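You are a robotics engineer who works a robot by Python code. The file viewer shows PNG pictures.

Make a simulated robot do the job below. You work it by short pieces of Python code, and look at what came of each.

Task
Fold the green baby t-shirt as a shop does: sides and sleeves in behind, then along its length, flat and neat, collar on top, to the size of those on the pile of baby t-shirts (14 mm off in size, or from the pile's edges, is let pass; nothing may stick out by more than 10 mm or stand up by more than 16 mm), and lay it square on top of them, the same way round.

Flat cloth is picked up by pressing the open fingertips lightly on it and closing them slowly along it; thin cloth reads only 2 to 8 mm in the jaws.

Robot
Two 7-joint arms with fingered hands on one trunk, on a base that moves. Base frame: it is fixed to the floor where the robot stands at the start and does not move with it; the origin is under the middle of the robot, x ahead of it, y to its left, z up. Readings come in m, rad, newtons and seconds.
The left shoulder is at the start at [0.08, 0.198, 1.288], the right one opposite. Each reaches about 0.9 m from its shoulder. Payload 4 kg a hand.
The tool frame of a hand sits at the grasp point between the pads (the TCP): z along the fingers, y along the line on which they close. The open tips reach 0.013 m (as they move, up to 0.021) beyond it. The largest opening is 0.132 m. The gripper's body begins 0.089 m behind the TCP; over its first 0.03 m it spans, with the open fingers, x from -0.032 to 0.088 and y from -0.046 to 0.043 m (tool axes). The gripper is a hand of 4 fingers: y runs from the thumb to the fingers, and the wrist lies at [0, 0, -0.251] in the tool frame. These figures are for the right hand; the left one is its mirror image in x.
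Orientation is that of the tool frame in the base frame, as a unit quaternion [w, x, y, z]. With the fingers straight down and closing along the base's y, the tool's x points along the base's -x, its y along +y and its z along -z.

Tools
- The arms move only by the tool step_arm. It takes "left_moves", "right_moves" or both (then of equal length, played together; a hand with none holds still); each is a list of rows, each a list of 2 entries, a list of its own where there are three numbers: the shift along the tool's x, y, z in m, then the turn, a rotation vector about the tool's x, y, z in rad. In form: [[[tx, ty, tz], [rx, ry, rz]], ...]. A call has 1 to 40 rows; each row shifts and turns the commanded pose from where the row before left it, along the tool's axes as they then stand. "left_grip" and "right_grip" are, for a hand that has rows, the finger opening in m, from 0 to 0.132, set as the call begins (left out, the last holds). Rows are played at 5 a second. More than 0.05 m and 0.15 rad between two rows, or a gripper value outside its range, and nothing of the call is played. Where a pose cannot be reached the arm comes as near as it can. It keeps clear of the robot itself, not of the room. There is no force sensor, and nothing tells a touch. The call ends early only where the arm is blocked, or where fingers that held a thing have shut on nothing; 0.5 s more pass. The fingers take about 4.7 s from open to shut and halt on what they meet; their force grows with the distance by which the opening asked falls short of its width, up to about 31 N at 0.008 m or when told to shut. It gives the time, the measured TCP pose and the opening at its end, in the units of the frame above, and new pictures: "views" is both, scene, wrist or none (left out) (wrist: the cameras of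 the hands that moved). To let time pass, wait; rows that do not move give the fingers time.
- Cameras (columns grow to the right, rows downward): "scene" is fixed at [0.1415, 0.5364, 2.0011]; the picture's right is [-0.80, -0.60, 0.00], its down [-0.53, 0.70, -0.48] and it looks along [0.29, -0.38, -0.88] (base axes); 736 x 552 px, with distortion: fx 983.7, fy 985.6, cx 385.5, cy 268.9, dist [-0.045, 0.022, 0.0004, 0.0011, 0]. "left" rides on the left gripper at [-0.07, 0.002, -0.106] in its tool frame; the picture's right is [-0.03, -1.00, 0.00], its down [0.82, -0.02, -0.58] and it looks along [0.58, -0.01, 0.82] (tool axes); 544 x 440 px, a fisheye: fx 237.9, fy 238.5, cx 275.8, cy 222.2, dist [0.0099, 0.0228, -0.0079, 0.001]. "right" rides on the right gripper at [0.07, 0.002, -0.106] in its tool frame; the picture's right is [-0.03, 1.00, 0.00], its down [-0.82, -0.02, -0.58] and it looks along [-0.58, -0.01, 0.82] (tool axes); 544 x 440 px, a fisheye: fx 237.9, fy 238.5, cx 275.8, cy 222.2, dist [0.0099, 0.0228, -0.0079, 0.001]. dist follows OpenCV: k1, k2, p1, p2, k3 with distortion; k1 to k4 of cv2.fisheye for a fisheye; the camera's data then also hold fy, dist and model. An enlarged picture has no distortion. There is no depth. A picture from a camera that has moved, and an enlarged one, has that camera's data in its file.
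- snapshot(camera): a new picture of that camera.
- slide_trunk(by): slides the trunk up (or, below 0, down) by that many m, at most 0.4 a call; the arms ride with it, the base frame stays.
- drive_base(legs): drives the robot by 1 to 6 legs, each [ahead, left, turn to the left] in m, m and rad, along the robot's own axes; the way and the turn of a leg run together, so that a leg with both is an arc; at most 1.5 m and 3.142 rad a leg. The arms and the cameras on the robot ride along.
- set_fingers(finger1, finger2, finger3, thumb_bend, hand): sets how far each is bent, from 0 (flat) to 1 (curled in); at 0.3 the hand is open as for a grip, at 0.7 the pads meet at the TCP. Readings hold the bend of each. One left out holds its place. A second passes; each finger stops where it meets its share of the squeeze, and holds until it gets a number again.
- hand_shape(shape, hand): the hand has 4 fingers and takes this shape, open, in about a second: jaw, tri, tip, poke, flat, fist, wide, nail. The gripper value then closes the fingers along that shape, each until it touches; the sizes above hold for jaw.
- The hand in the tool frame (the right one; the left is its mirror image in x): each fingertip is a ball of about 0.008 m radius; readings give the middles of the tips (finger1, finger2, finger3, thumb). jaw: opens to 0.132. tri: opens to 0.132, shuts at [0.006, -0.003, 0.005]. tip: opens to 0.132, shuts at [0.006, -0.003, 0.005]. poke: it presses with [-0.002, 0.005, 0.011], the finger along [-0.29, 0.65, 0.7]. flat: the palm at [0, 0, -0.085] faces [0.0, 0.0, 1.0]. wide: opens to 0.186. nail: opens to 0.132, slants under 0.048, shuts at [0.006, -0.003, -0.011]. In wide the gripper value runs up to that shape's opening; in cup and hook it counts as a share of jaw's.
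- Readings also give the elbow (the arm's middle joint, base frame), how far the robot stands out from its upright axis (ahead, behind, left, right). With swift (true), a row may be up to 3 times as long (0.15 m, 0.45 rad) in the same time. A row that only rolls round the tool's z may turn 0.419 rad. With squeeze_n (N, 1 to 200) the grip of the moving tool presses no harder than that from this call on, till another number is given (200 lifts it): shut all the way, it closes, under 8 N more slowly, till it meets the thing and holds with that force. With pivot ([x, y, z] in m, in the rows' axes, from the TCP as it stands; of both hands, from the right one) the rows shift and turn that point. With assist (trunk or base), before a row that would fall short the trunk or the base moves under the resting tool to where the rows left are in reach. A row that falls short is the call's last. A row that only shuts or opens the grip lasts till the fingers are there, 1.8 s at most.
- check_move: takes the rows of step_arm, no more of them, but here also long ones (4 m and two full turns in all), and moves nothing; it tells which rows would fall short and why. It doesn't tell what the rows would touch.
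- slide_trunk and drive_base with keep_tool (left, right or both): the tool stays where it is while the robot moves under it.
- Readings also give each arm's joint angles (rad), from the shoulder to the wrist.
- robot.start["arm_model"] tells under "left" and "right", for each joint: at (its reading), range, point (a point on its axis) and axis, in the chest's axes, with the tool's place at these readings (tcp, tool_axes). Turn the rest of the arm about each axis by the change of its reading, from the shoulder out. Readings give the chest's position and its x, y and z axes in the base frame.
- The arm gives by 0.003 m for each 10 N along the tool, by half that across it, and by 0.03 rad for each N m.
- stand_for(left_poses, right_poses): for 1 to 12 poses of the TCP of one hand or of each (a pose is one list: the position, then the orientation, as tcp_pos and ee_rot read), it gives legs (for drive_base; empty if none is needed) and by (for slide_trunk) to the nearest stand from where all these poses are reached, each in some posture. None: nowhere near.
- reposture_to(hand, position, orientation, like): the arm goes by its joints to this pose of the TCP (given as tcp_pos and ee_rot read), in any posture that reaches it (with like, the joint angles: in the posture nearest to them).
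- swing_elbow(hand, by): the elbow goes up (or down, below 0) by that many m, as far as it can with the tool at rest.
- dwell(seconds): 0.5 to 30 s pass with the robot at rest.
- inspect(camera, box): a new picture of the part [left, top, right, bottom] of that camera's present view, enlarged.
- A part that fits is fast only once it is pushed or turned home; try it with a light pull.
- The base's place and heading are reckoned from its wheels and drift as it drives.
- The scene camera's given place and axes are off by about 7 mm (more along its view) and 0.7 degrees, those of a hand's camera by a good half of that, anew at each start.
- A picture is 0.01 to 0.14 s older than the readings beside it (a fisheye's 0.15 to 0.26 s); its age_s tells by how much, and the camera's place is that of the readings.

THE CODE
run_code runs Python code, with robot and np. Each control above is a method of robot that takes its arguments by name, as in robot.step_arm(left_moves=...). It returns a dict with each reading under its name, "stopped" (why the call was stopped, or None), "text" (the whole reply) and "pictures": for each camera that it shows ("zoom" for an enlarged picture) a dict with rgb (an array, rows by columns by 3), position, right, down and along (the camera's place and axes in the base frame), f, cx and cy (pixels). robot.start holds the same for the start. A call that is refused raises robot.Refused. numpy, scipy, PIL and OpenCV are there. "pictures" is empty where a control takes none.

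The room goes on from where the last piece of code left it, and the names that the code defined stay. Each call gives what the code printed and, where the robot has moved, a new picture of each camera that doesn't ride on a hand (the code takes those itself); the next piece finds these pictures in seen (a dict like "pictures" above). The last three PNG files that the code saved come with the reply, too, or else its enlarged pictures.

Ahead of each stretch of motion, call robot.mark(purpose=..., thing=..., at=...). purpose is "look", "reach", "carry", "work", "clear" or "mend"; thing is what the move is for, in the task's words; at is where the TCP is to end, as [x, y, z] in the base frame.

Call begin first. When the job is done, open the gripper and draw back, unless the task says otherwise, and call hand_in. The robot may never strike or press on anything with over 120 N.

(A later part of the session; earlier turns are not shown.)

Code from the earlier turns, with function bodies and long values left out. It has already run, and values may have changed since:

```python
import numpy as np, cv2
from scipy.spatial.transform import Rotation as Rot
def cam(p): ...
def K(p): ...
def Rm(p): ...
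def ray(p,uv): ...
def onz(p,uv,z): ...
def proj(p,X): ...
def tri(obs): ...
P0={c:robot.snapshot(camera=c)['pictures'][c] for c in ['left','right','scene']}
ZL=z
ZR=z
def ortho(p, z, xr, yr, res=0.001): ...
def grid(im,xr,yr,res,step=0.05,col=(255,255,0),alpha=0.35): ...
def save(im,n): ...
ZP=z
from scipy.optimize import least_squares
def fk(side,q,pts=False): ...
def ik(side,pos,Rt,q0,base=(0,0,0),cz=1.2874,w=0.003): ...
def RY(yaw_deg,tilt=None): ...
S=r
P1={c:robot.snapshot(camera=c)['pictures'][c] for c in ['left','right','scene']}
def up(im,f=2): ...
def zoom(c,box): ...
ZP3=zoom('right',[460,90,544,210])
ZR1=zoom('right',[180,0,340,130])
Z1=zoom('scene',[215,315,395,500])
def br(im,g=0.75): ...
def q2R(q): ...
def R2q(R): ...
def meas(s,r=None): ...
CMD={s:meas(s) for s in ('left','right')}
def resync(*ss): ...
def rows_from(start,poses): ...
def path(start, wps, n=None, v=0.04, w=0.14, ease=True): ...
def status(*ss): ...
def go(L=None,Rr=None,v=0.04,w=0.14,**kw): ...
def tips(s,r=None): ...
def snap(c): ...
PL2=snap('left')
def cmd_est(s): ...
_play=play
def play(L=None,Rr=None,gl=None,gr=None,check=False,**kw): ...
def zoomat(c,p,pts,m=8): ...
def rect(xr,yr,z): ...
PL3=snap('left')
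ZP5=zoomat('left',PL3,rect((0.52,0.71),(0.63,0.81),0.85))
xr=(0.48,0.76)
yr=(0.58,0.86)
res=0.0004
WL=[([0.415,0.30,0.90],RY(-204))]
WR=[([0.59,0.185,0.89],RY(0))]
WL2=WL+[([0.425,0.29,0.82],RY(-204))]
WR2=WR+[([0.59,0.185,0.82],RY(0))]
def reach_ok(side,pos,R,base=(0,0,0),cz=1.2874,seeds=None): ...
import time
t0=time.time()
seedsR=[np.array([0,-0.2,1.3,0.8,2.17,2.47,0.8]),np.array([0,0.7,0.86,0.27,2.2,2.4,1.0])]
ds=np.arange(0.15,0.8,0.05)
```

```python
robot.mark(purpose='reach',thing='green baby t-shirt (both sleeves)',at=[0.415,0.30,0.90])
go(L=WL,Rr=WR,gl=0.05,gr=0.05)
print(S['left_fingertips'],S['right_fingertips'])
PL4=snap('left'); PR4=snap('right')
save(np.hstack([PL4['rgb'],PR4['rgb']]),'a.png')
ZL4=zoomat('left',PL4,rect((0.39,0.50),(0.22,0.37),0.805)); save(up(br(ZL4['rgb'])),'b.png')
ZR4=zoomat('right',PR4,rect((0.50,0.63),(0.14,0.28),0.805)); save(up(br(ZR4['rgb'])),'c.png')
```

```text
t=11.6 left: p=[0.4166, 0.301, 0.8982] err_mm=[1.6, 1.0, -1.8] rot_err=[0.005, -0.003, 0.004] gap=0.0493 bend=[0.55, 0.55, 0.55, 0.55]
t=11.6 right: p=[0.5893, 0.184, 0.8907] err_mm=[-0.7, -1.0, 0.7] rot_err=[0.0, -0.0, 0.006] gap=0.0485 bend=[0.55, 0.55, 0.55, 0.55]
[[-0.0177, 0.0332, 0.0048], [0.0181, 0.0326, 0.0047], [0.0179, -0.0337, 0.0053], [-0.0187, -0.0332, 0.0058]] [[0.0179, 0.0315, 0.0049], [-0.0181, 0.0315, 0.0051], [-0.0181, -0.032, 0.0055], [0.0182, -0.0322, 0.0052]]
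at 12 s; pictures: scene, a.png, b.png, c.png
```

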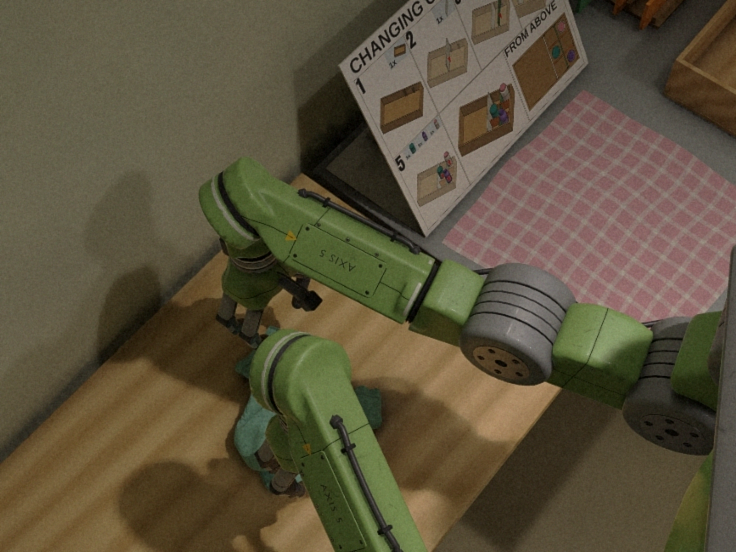

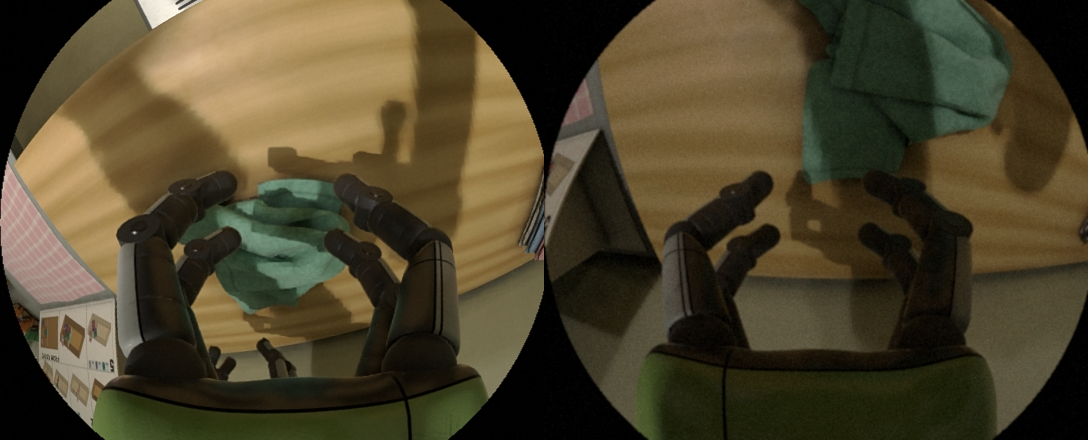

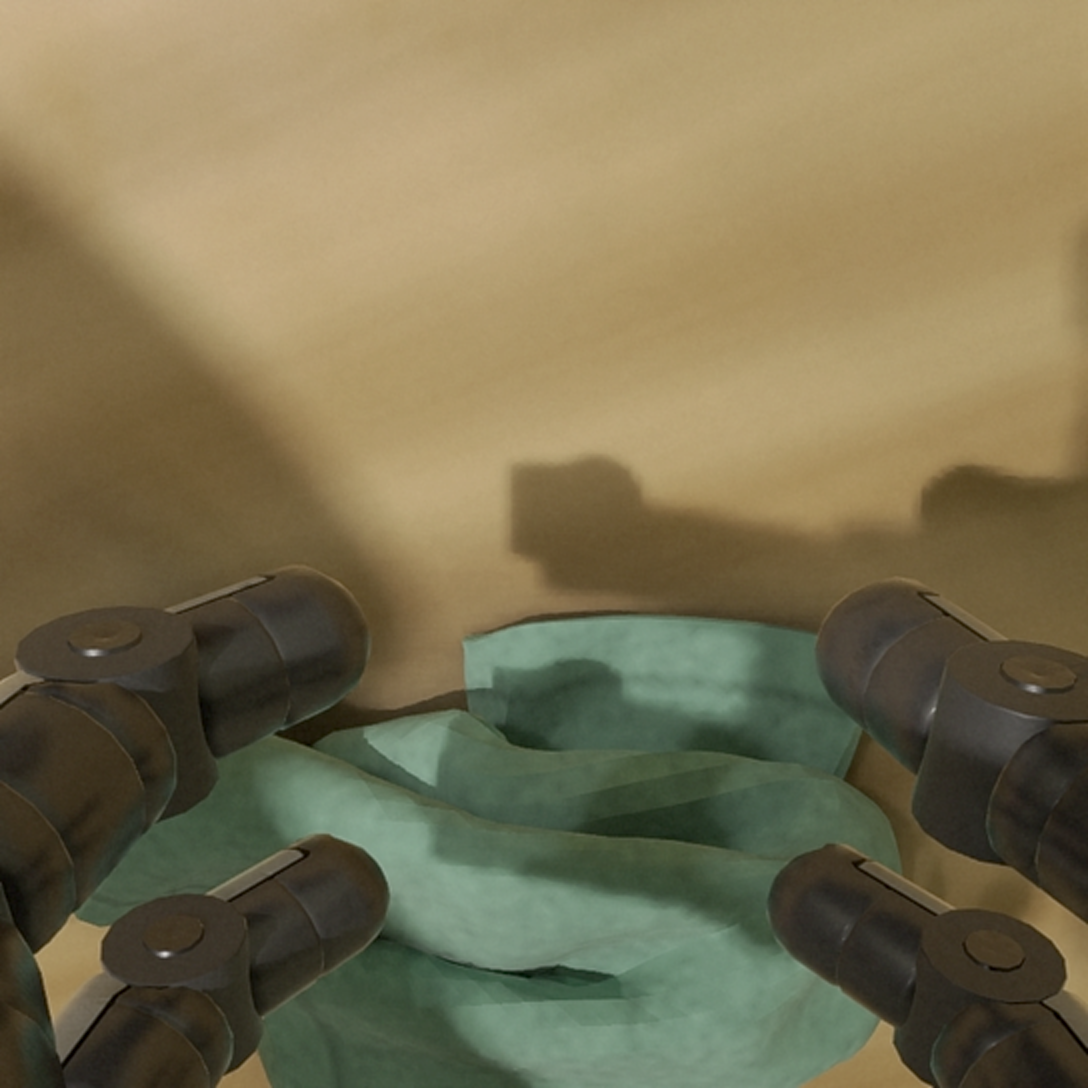

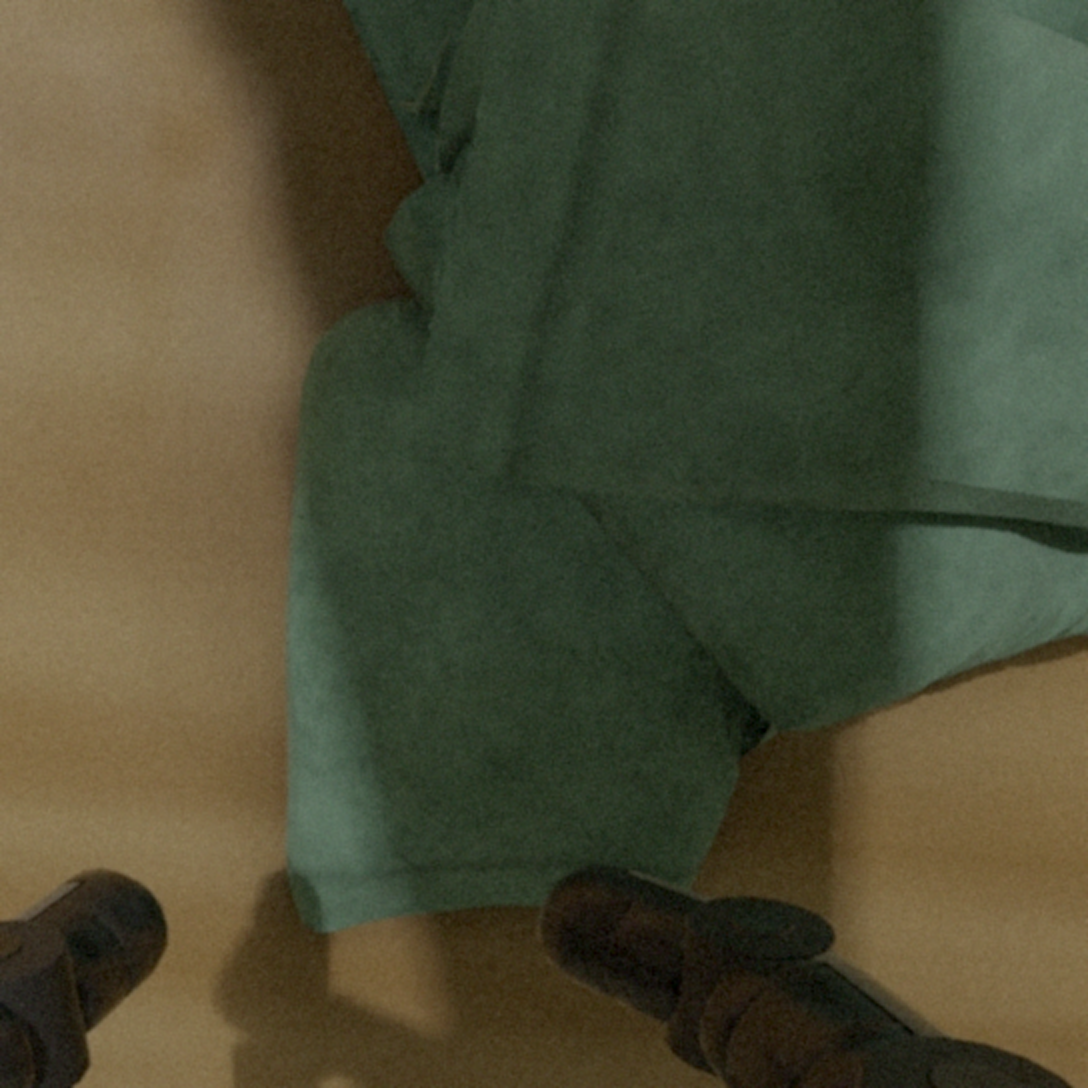

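```python
def overlay(p,pts,rad=0.008,f=2,col=(255,0,0)):
    im=up(br(p['rgb'],0.7),f).copy()
    for X in np.array(pts).reshape(-1,3):
        d=X-p['position']; d/=np.linalg.norm(d); a=np.cross(d,[0.3,0.5,0.81]); a/=np.linalg.norm(a); b=np.cross(d,a)
        c=[X+rad*(np.cos(t)*a+np.sin(t)*b) for t in np.linspace(0,2*np.pi,40)]
        cv2.polylines(im,[np.round((proj(p,c)+0.5)*f-0.5).astype(np.int32)],True,col,1,cv2.LINE_AA)
    return im
ZL4b=zoomat('left',PL4,tips('left'),m=25); ZR4b=zoomat('right',PR4,tips('right'),m=25)
save(overlay(ZL4b,tips('left')),'a.png'); save(overlay(ZR4b,tips('right')),'b.png')
print('S1 corner',tri([(ZR4,(160,465)),(ZR,(60,513)),(ZR1,(150,512))]))
print('S2 corner',tri([(ZL4,(232,319)),(ZL,(177,468))]),tri([(ZL4,(232,319)),(ZL,(177,468)),(Z1,(437,433))]))
xr=(0.39,0.49);yr=(0.24,0.36);res=0.0002
a=grid(br(ortho(ZL4,0.803,xr,yr,res)),xr,yr,res,0.01)
xr=(0.53,0.63);yr=(0.14,0.26)
b=grid(br(ortho(ZR4,0.803,xr,yr,res)),xr,yr,res,0.01)
save(np.hstack([a,b]),'c.png')
```

```text
S1 corner (array([0.617, 0.175, 0.799]), [0.0008442653635895182, 0.002011948125773328, 0.0019452765635072898])
S2 corner (array([0.43, 0.28, 0.82]), [0.00035540427389766353, 0.0003554042738976155]) (array([0.428, 0.281, 0.82 ]), [0.002724459912360624, 0.0023182786444211033, 0.004941000922414576])
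at 12 s; pictures: a.png, b.png, c.png
```

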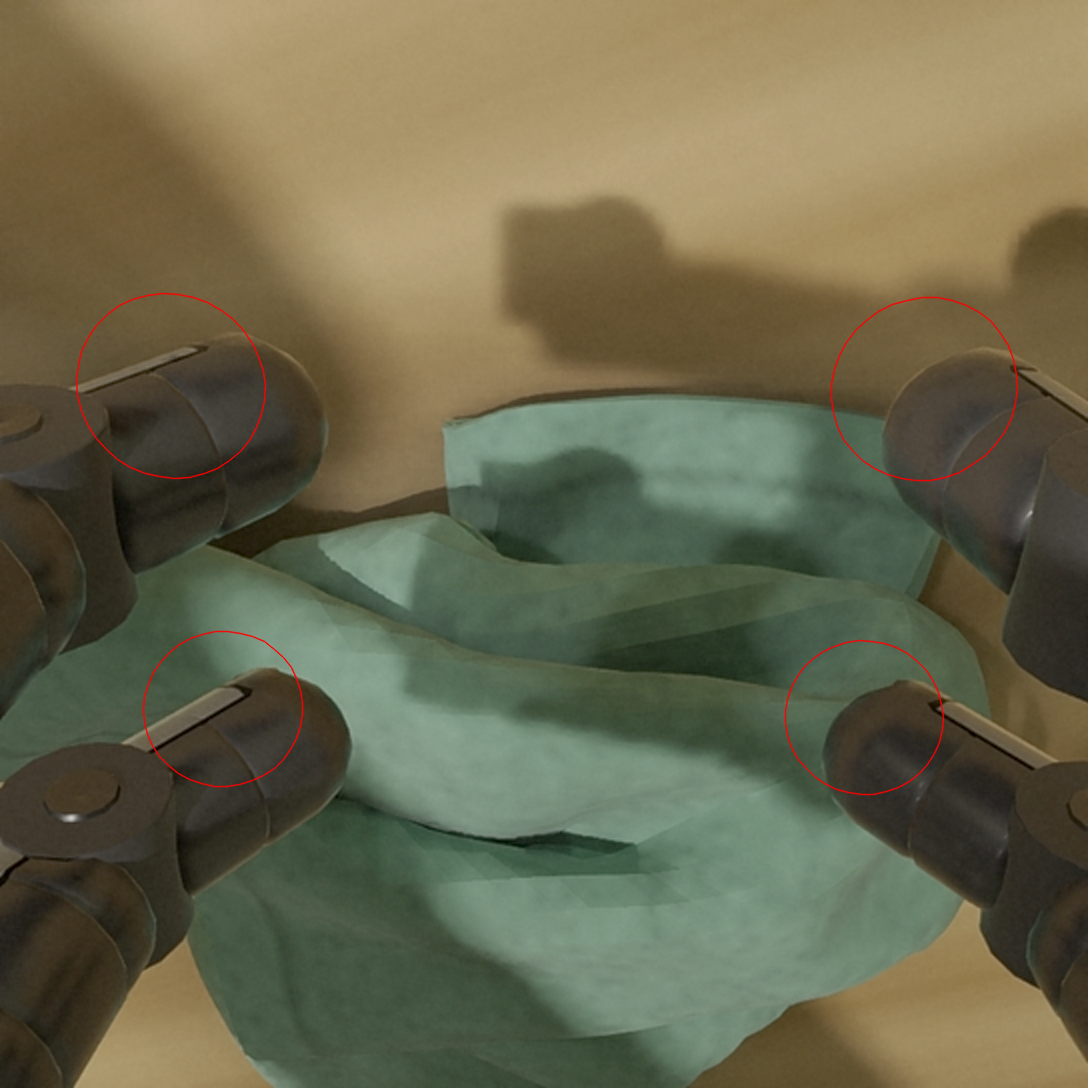

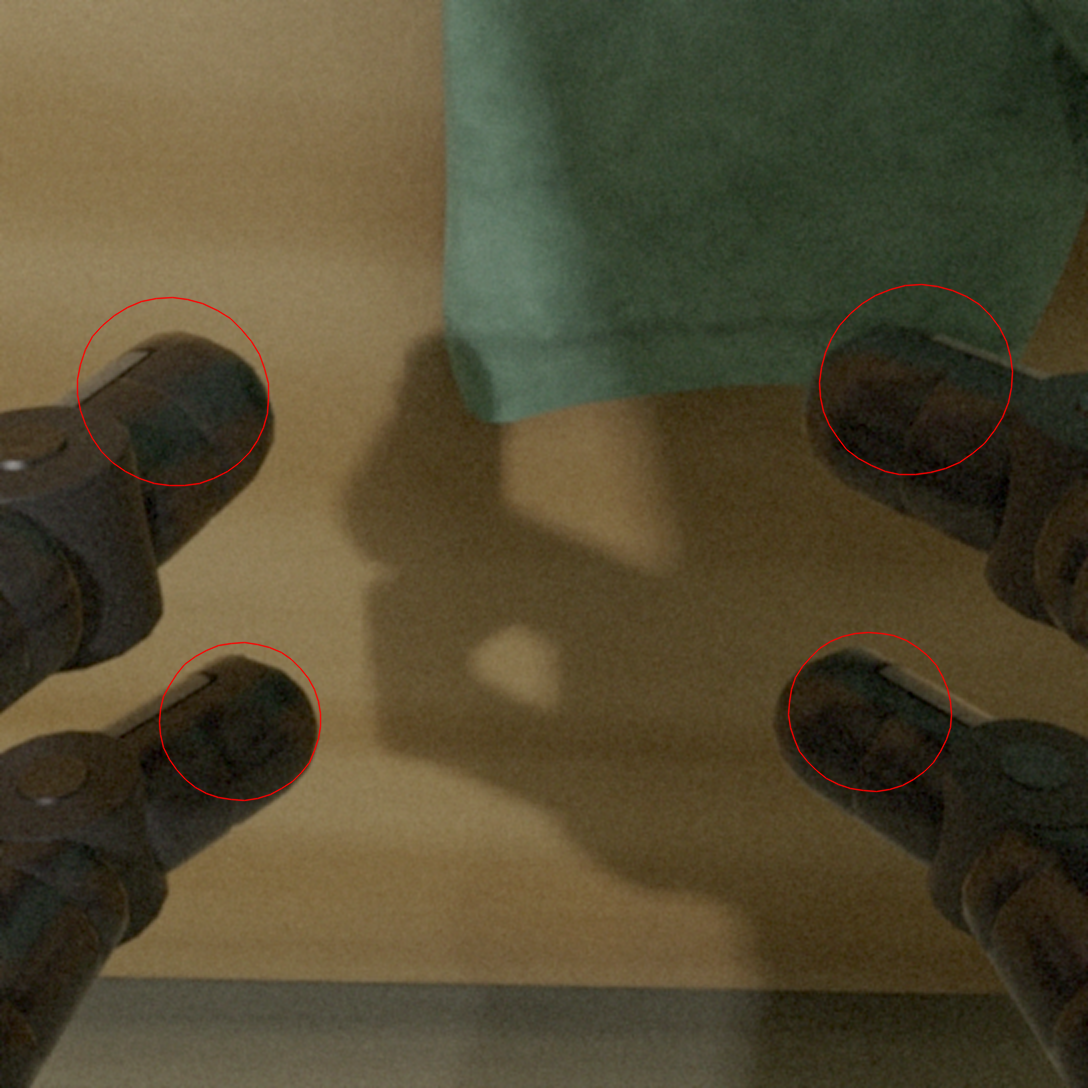

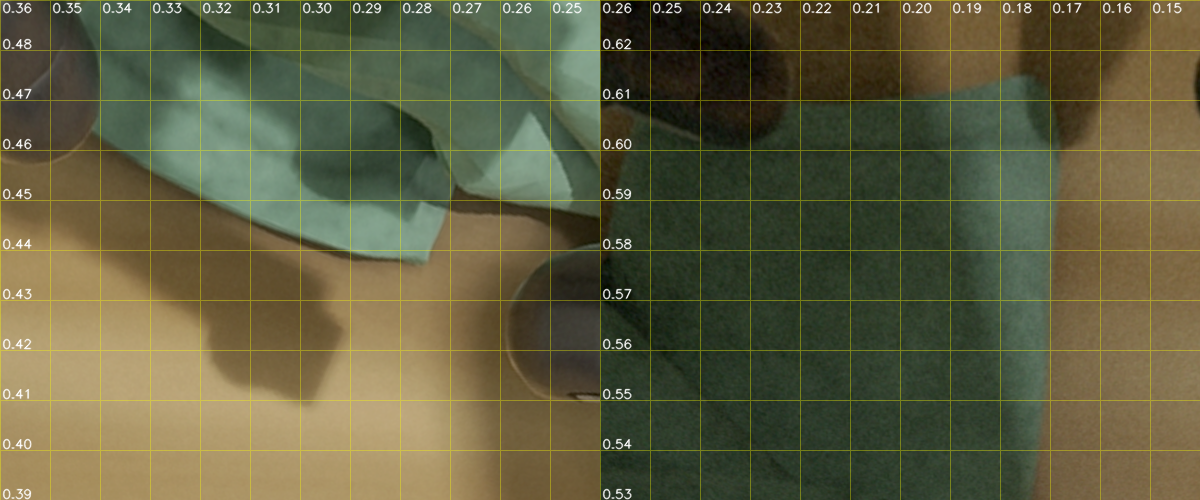

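```python
CAL={'left':np.zeros(6),'right':np.zeros(6),'scene':np.zeros(6)}
def fix(p,c,x=None,stand=None):
    x=CAL[c] if x is None else x
    R=Rm(p); U,_,Vt=np.linalg.svd(R); R=U@Vt
    pos=p['position']+R@x[:3]; R=R@Rot.from_rotvec(x[3:]).as_matrix()
    if stand is not None:
        Rb=Rot.from_euler('z',stand[2]).as_matrix(); pos=Rb@pos+np.r_[stand[:2],0]; R=Rb@R
    q=dict(p); q.update(position=pos,right=R[:,0],down=R[:,1],along=R[:,2]); return q
TL=tips('left');TR=tips('right')
def near(p,T,uvs):
    pr=proj(p,T); return [T[np.argmin(np.linalg.norm(pr-np.array(u),axis=1))] for u in uvs]
uvl=[np.array(u)/2-0.25 for u in [(238,425),(973,438),(276,745),(899,759)]]; uvr=[np.array(u)/2-0.25 for u in [(184,422),(896,415),(242,733),(850,726)]]
KN=[(ZL4b,'left',u,X) for u,X in zip(uvl,near(ZL4b,TL,uvl))]+[(ZR4b,'right',u,X) for u,X in zip(uvr,near(ZR4b,TR,uvr))]
FE={ # (picture, camera, stand0?, pixel, sigma px)
'S1':[(ZR4,'right',0,(160,465),2),(ZR,'right',1,(60,513),2),(ZR1,'right',0,(150,512),2),(Z1,'scene',0,(268,32),3)],
'S2':[(ZL4,'left',0,(232,319),1.5),(ZL,'left',1,(177,468),3),(Z1,'scene',0,(437,433),2)],
'hem':[(Z1,'scene',0,(386,143),4),(ZR,'right',1,(149,384),2),(ZL,'left',1,(472,270),2),(ZR1,'right',0,(143,296),2)],
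'tFR':[(P0['right'],'right',1,(246,197.5),1.5),(P1['right'],'right',0,(108,202),1.5)],
'tNL':[(P0['left'],'left',1,(78,193),1),(P1['left'],'left',0,(220.5,189.5),1),(PL2,'left',0,(260,226),1),(PL3,'left',0,(464.5,106),1)],
'tFL':[(ZP5,'left',0,(289,461),1.5),(P1['right'],'right',0,(509,215),1.5)],
'tNR':[(P0['scene'],'scene',0,(576.5,366.5),1),(P0['left'],'left',1,(510,220),2)],
'eye':[(ZP5,'left',0,(257,279),1.5),(ZP3,'right',0,(448,417),2)],
'cL':[(ZP5,'left',0,(249,437),2),(ZP3,'right',0,(396,524),3)],
'cR':[(ZP5,'left',0,(120,377),2),(ZP3,'right',0,(323,518),3)],
}
names=list(FE); X0=np.array([tri([(o[0],o[3]) for o in FE[n]])[0] for n in names])
def res(v):
    cal={'left':v[0:6],'right':v[6:12],'scene':v[12:18]}; st=v[18:21]; zt=v[21]; X=v[22:].reshape(-1,3); e=[]
    for c,(a,b) in (('left',(0.003,0.005)),('right',(0.003,0.005)),('scene',(0.007,0.01))): e+=list(cal[c][:3]/a)+list(cal[c][3:]/b)
    e+=list(st/np.array([0.005,0.008,0.012]))
    for p,c,u,Xk in KN: e+=list((proj(fix(p,c,cal[c]),Xk)[0]-u)/3.5)
    for n,Xn in zip(names,X):
        for p,c,s0,u,sg in FE[n]: e+=list((proj(fix(p,c,cal[c],st if s0 else None),Xn)[0]-u)/sg)
        if n[0]=='t': e.append((Xn[2]-zt)/0.001)
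        if n in('S1','S2'): e.append((Xn[2]-zt-0.004)/0.003)
    return np.array(e)
sol=least_squares(res,np.r_[np.zeros(21),0.8,X0.ravel()],x_scale=0.01)
v=sol.x; cov=np.linalg.inv(sol.jac.T@sol.jac)
print('chi2',2*sol.cost,len(sol.fun)-len(v)); print(np.round(v[:18].reshape(3,6),4),v[18:21],'zt',v[21],np.sqrt(cov[21,21]))
for n,Xn in zip(names,v[22:].reshape(-1,3)): print(n,np.round(Xn,4).tolist())
print(np.round(sol.fun,1))
```

```text
chi2 44.452114598691765 45
[[-0.005 -0.004 -0.001  0.002  0.001 -0.002]
 [ 0.001 -0.002 -0.006 -0.    -0.    -0.004]
 [ 0.    -0.001  0.002  0.004 -0.003 -0.007]] [-0.001 -0.     0.005] zt 0.7996750229275548 0.00208397222823569
S1 [0.6105, 0.1757, 0.8049]
S2 [0.4316, 0.2734, 0.8028]
hem [0.5241, 0.1985, 0.8365]
tFR [0.7356, -0.0425, 0.7998]
tNL [0.2833, 0.8471, 0.7999]
tFL [0.7726, 0.8292, 0.7996]
tNR [0.2527, -0.0253, 0.7994]
eye [0.5903, 0.7004, 0.8543]
cL [0.7041, 0.7591, 0.8504]
cR [0.6966, 0.6703, 0.8499]
[-1.6 -1.2 -0.2  0.4  0.2 -0.5  0.2 -0.6 -1.9 -0.  -0.  -0.7  0.  -0.1  0.3  0.4 -0.3 -0.7 -0.3 -0.   0.4 -1.3  1.   0.1 -0.2 -0.7  0.1  1.1 -0.5  0.3 -0.2
 -0.4 -0.4  0.8 -0.1  0.3 -0.1  0.9 -0.5 -0.7 -0.2 -0.6  0.4 -0.1 -0.3  0.4  1.  -0.2  0.6 -0.2  1.1 -0.6 -0.3 -2.   1.1  0.9  0.8 -0.6  0.  -2.   0.1 -0.3
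 -0.6  0.6  0.5  0.1  0.6 -0.3  0.5  0.3 -1.5  0.2 -0.1 -0.6  0.2 -0.1 -0.2  0.8  0.6 -0.1 -0.1  0.4  2.1  0.6 -0.3  0.  -0.   0.   0.1  0.  -0.2  0.2  0.6
  0.  -0.3  0.3  0.9]
at 12 s; pictures: none, as the robot has not moved
```

```python
CAL['left']=v[0:6].copy();CAL['right']=v[6:12].copy();CAL['scene']=v[12:18].copy()
ZT=0.800
def tipplan(p,R,g):
    F=np.array([[sx*0.018,sy*(g/2+0.008),0.005] for sx in (1,-1) for sy in (1,-1)]); return np.array(p)+F@R.T
def top(p,c,z,xr,yr,res,step=0.01,marks=None,g=0.75):
    im=grid(br(ortho(fix(p,c),z,xr,yr,res),g),xr,yr,res,step,alpha=0.25)
    if marks is not None:
        for X in np.array(marks).reshape(-1,3): cv2.circle(im,(int((yr[1]-X[1])/res),int((xr[1]-X[0])/res)),int(0.008/res),(255,0,0),1,cv2.LINE_AA)
    return im
gL=(np.array([0.4285,0.3075,0.815]),RY(-198)); gR=(np.array([0.578,0.188,0.815]),RY(0))
a=top(ZL4,'left',0.804,(0.39,0.49),(0.24,0.36),0.0002,marks=tipplan(*gL,0.038))
b=top(ZR4,'right',0.804,(0.53,0.63),(0.14,0.26),0.0002,marks=tipplan(*gR,0.044))
c=top(ZL,'left',0.804,(0.39,0.49),(0.24,0.36),0.0002,marks=tipplan(*gL,0.038))
d=top(Z1,'scene',0.804,(0.39,0.49),(0.24,0.36),0.0002,marks=tipplan(*gL,0.038))
save(np.vstack([np.hstack([a,b]),np.hstack([c,d])]),'a.png')
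```

```text
at 12 s; pictures: a.png
```

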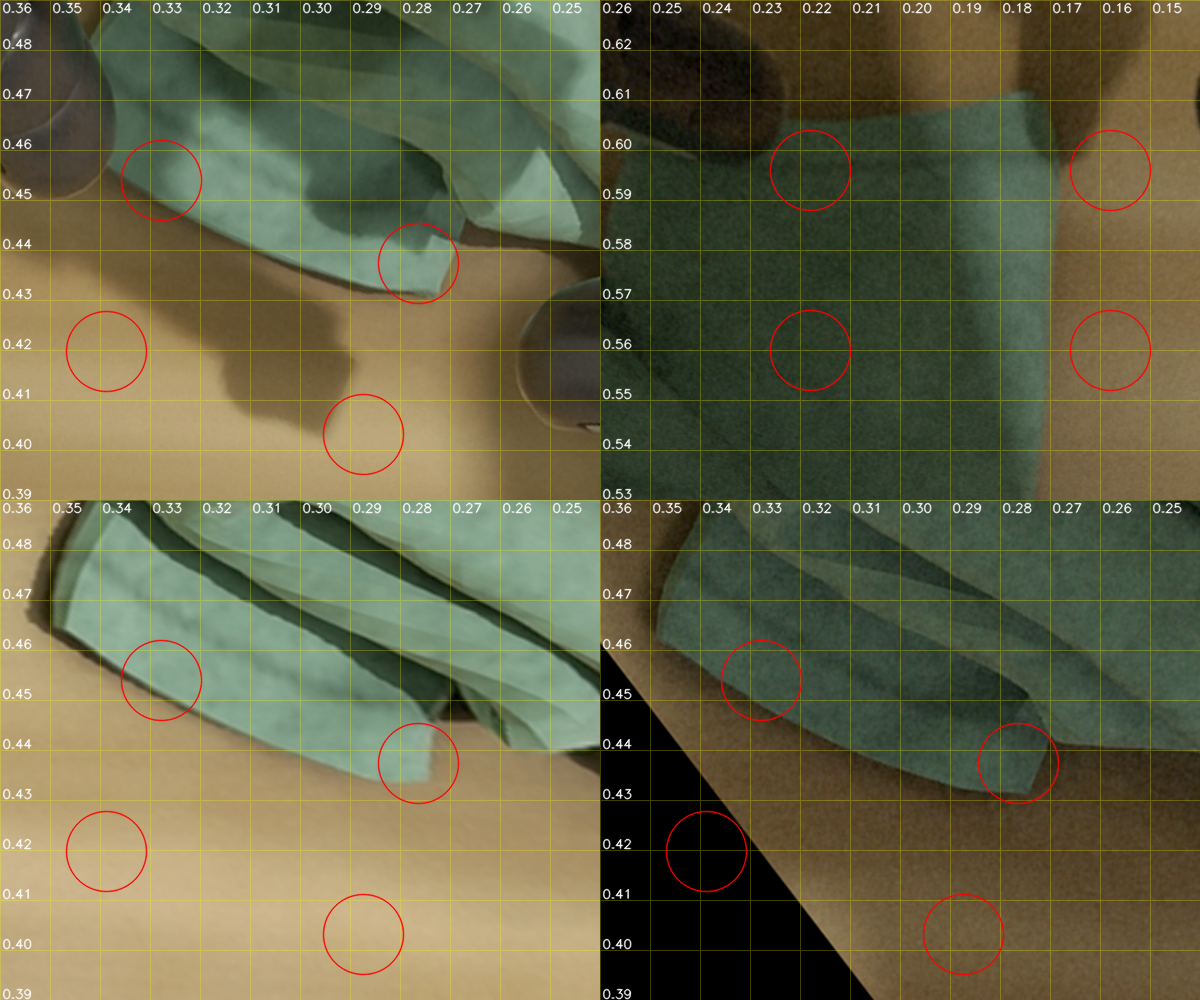

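```python
resync()
gL=(np.array([0.4337,0.3094,0.814]),RY(-201)); gR=(np.array([0.580,0.187,0.814]),RY(0))
U=np.array([0,0,1.])
robot.mark(purpose='reach',thing='green baby t-shirt (both sleeves)',at=gL[0].tolist())
def descend(s,g,h=0.02,n1=3,n2=3):
    a=path(CMD[s],[(g[0]+h*U,g[1])],v=0.035)
    return a+[(g[0]+h*k*U,g[1]) for k in (0.5,0.2,0.0)]
pl=descend('left',gL);pr=descend('right',gR)
play(pl,pr,gl=0.039,gr=0.039)
for s in ('left','right'): print(S[s+'_fingertips'],np.round(tips(s)[:,2],4))
def handviews(m=30,name='a.png',sides=('left','right')):
    ims=[]
    for s in sides:
        p=snap(s); z=zoomat(s,fix(p,s),tips(s),m=m); ims.append(cv2.resize(br(z['rgb'],0.7),(750,750),interpolation=cv2.INTER_CUBIC)); HV[s]=(p,z)
    save(np.hstack(ims),name)
HV={}
handviews()
```

```text
t=13.1 left: p=[0.4329, 0.3087, 0.8158] err_mm=[-0.8, -0.7, 1.8] rot_err=[0.0, 0.0, 0.002] gap=0.038 bend=[0.58, 0.59, 0.59, 0.59]
t=13.1 right: p=[0.5795, 0.1882, 0.8182] err_mm=[-0.5, 1.2, 4.2] rot_err=[0.006, 0.0, -0.002] gap=0.0386 bend=[0.59, 0.59, 0.58, 0.59]
[[-0.0179, 0.0266, 0.0048], [0.0175, 0.0264, 0.0048], [0.0185, -0.0265, 0.005], [-0.0181, -0.0265, 0.0059]] [0.811 0.811 0.811 0.81 ]
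[[0.0179, 0.0255, 0.0038], [-0.0183, 0.0276, 0.0046], [-0.018, -0.0274, 0.0053], [0.0174, -0.0271, 0.0056]] [0.815 0.814 0.813 0.812]
at 13 s; pictures: scene, a.png
```

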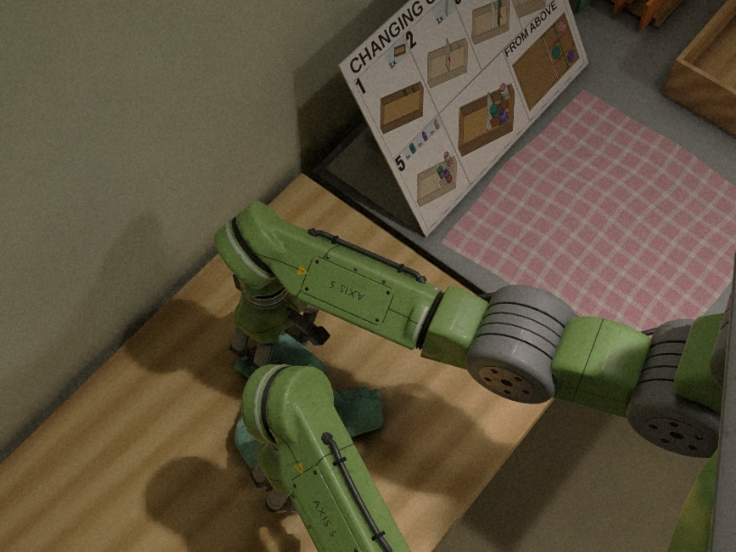

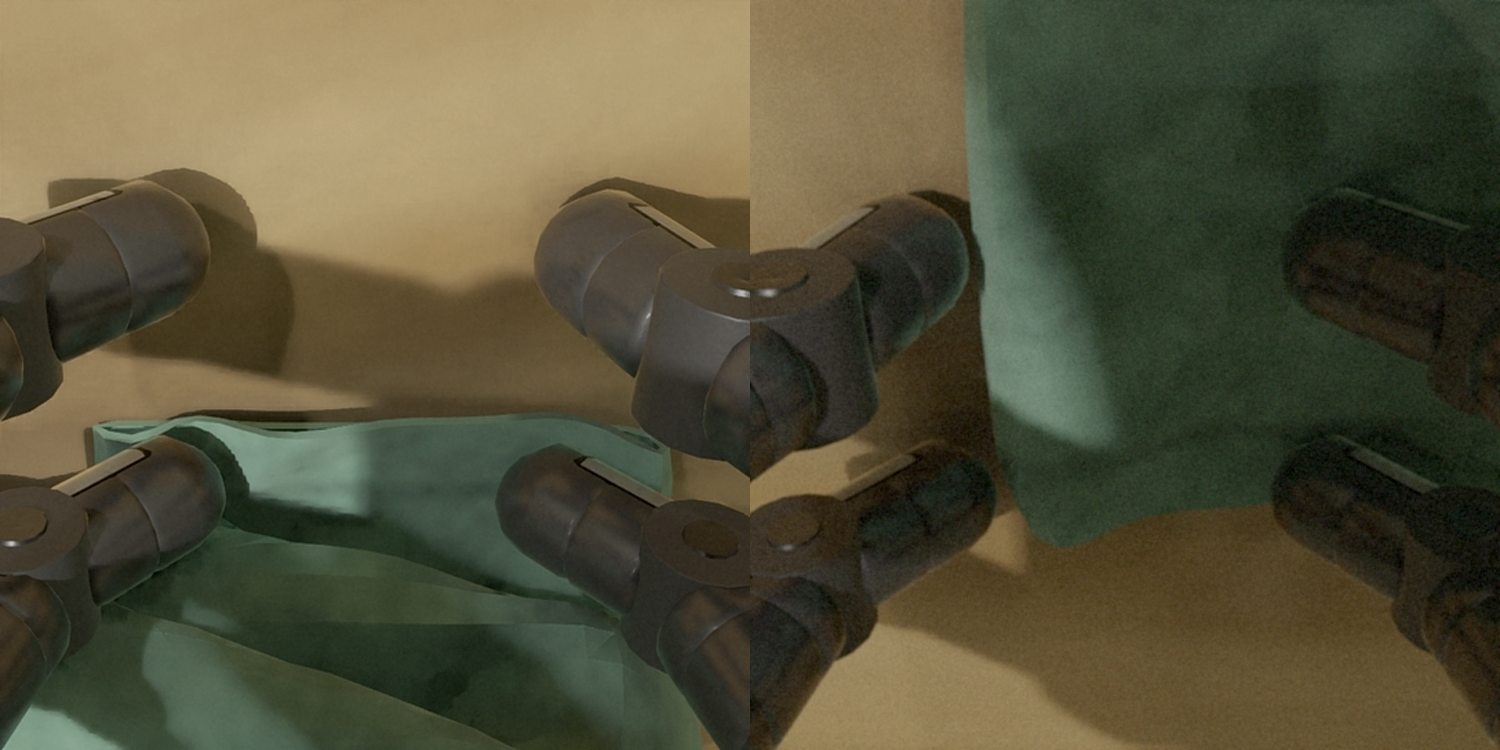

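```python
robot.mark(purpose='reach',thing='green baby t-shirt (pinch both sleeves)',at=gL[0].tolist())
pl=[CMD['left']]*8; pr=[(CMD['right'][0]+0.001*U,CMD['right'][1])]*8
play(pl,pr,gl=0.0,gr=0.0)
for s in ('left','right'): print(S[s+'_fingertips'],np.round(tips(s)[:,2],4))
handviews(m=50)
```

```text
t=15.2 left: p=[0.4334, 0.3083, 0.8171] err_mm=[-0.3, -1.1, 3.1] rot_err=[-0.0, -0.002, 0.002] gap=0.0 bend=[0.69, 0.69, 0.68, 0.7]
t=15.2 right: p=[0.58, 0.1877, 0.8182] err_mm=[0.0, 0.7, 3.2] rot_err=[0.004, -0.002, -0.004] gap=0.0 bend=[0.67, 0.69, 0.7, 0.7]
[[-0.0176, 0.0079, 0.0075], [0.0181, 0.0091, 0.0065], [0.0187, -0.0106, 0.0058], [-0.0183, -0.0046, 0.0071]] [0.81  0.811 0.811 0.81 ]
[[0.0182, 0.0131, 0.0046], [-0.0171, 0.0085, 0.0077], [-0.0185, -0.0069, 0.0074], [0.018, -0.0028, 0.006]] [0.814 0.811 0.811 0.812]
at 17 s; pictures: scene, a.png
```

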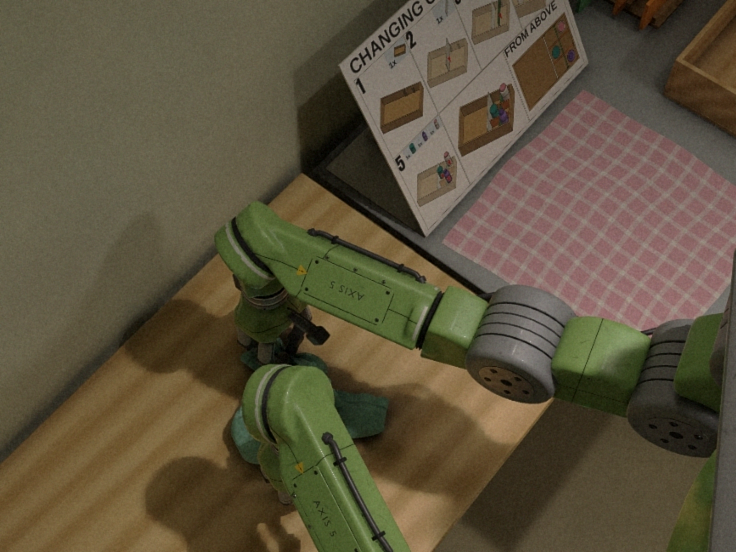

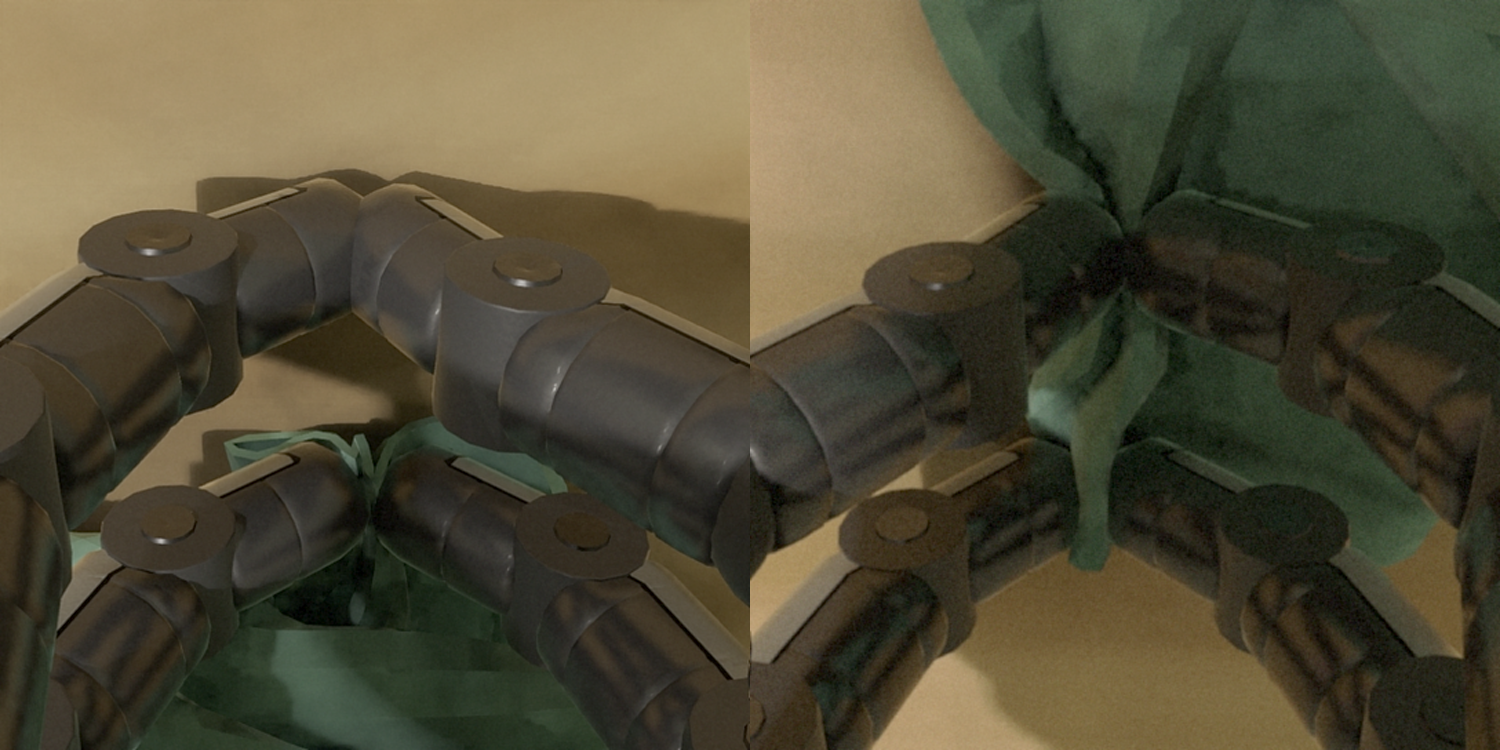

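```python
CMD['left']=(meas('left')[0]-0.003*U,CMD['left'][1]); CMD['right']=(meas('right')[0]-0.003*U,CMD['right'][1])
WL=[([0.435,0.315,0.845],RY(-205)),([0.50,0.41,0.98],RY(-260,[0,-10,0]))]
WR=[([0.578,0.185,0.845],RY(-4)),([0.53,0.15,0.98],RY(-80,[0,-10,0]))]
robot.mark(purpose='work',thing='green baby t-shirt (lift and spread by the sleeves)',at=WL[-1][0])
go(L=WL,Rr=WR,v=0.025)
for s in ('left','right'): print(S[s+'_fingertips'])
def views(name='a.png',f=1.4):
    ims=[]
    for s in ('left','right'):
        p=snap(s); HV[s]=(p,None); ims.append(cv2.resize(br(p['rgb'],0.75),None,fx=f,fy=f,interpolation=cv2.INTER_CUBIC))
    save(np.hstack(ims),name)
views()
z=zoom('scene',[130,220,430,552]); save(up(br(z['rgb'])),'b.png')
```

```text
t=20.4 left: p=[0.5005, 0.4106, 0.9804] err_mm=[0.5, 0.6, 0.4] rot_err=[0.002, -0.0, 0.001] gap=0.0 bend=[0.7, 0.7, 0.7, 0.7]
t=20.4 right: p=[0.529, 0.1494, 0.9794] err_mm=[-1.0, -0.6, -0.6] rot_err=[-0.003, -0.001, -0.003] gap=0.0 bend=[0.68, 0.69, 0.7, 0.7]
[[-0.0175, 0.0062, 0.0074], [0.0177, 0.0073, 0.0047], [0.0182, -0.0075, 0.0051], [-0.0176, -0.0023, 0.0055]]
[[0.018, 0.0119, 0.0056], [-0.0171, 0.0085, 0.0077], [-0.0185, -0.0069, 0.0074], [0.018, -0.0018, 0.005]]
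at 22 s; pictures: scene, a.png, b.png
```

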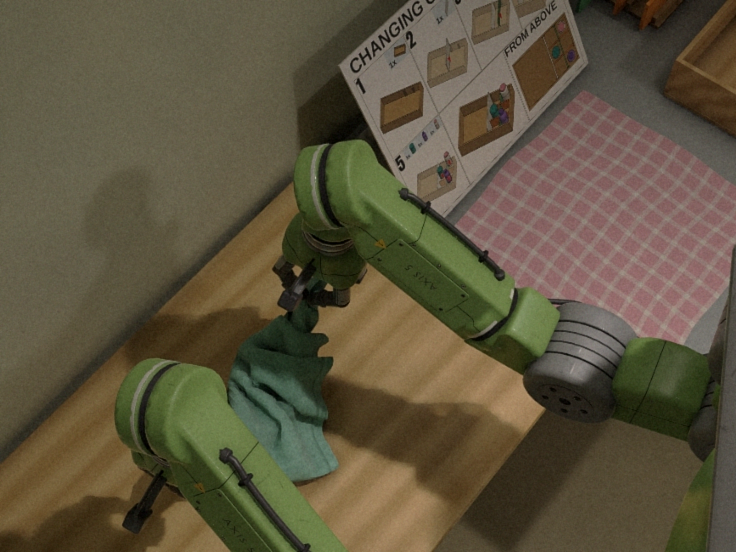

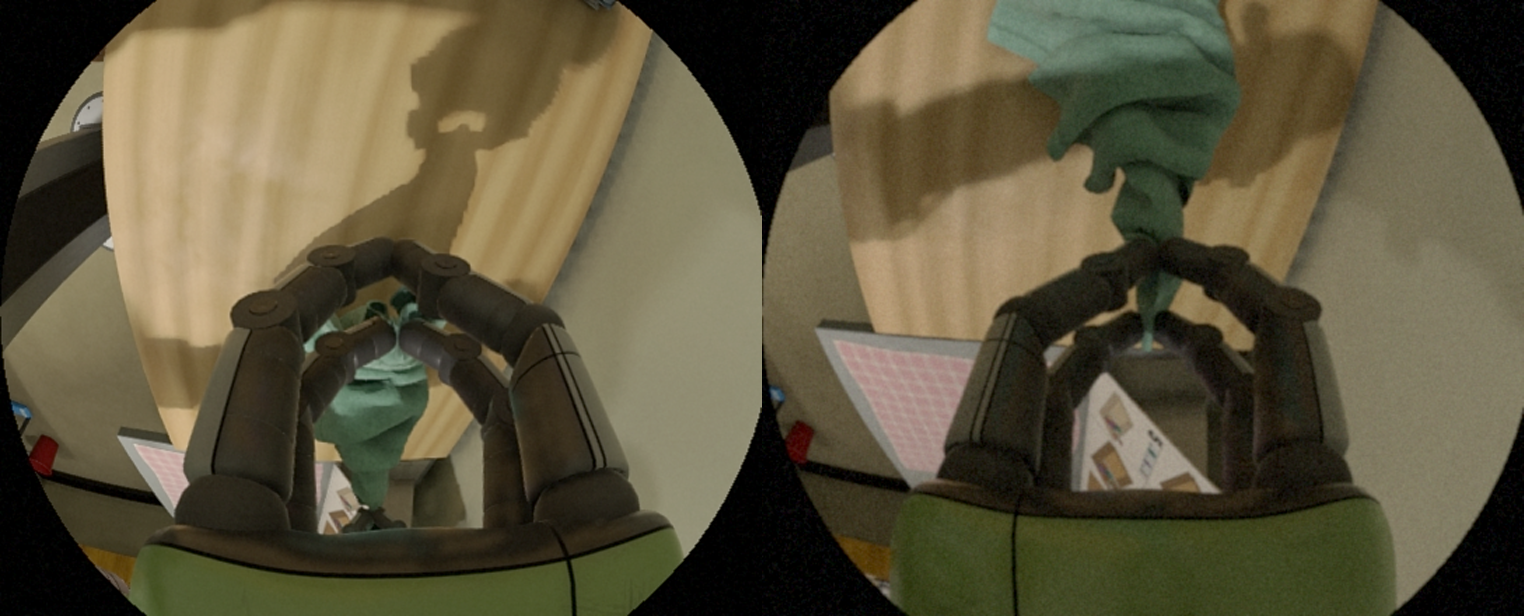

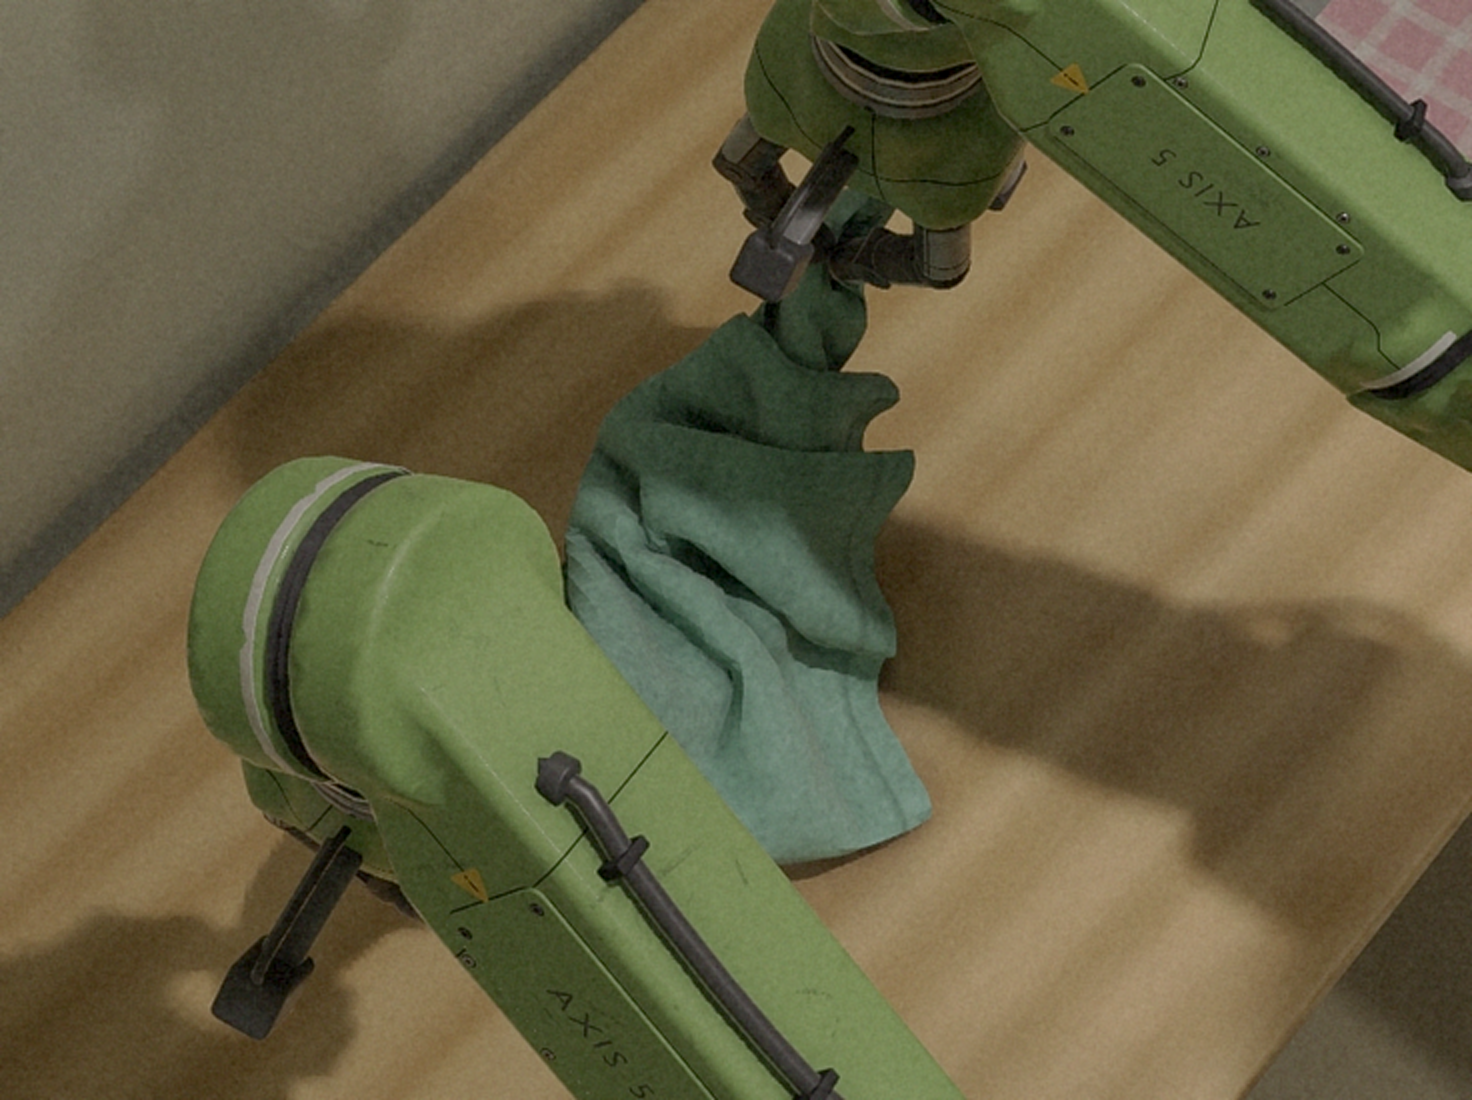

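```python
z=zoom('left',[200,190,360,380]); save(up(br(z['rgb'])),'a.png'); ZLh=z
z=zoom('right',[150,0,370,200]); save(up(br(z['rgb'])),'b.png'); ZRh=z
z=zoom('scene',[215,290,350,490]); save(up(br(z['rgb'])),'c.png'); ZSh=z
```

```text
at 26 s; pictures: a.png, b.png, c.png
```

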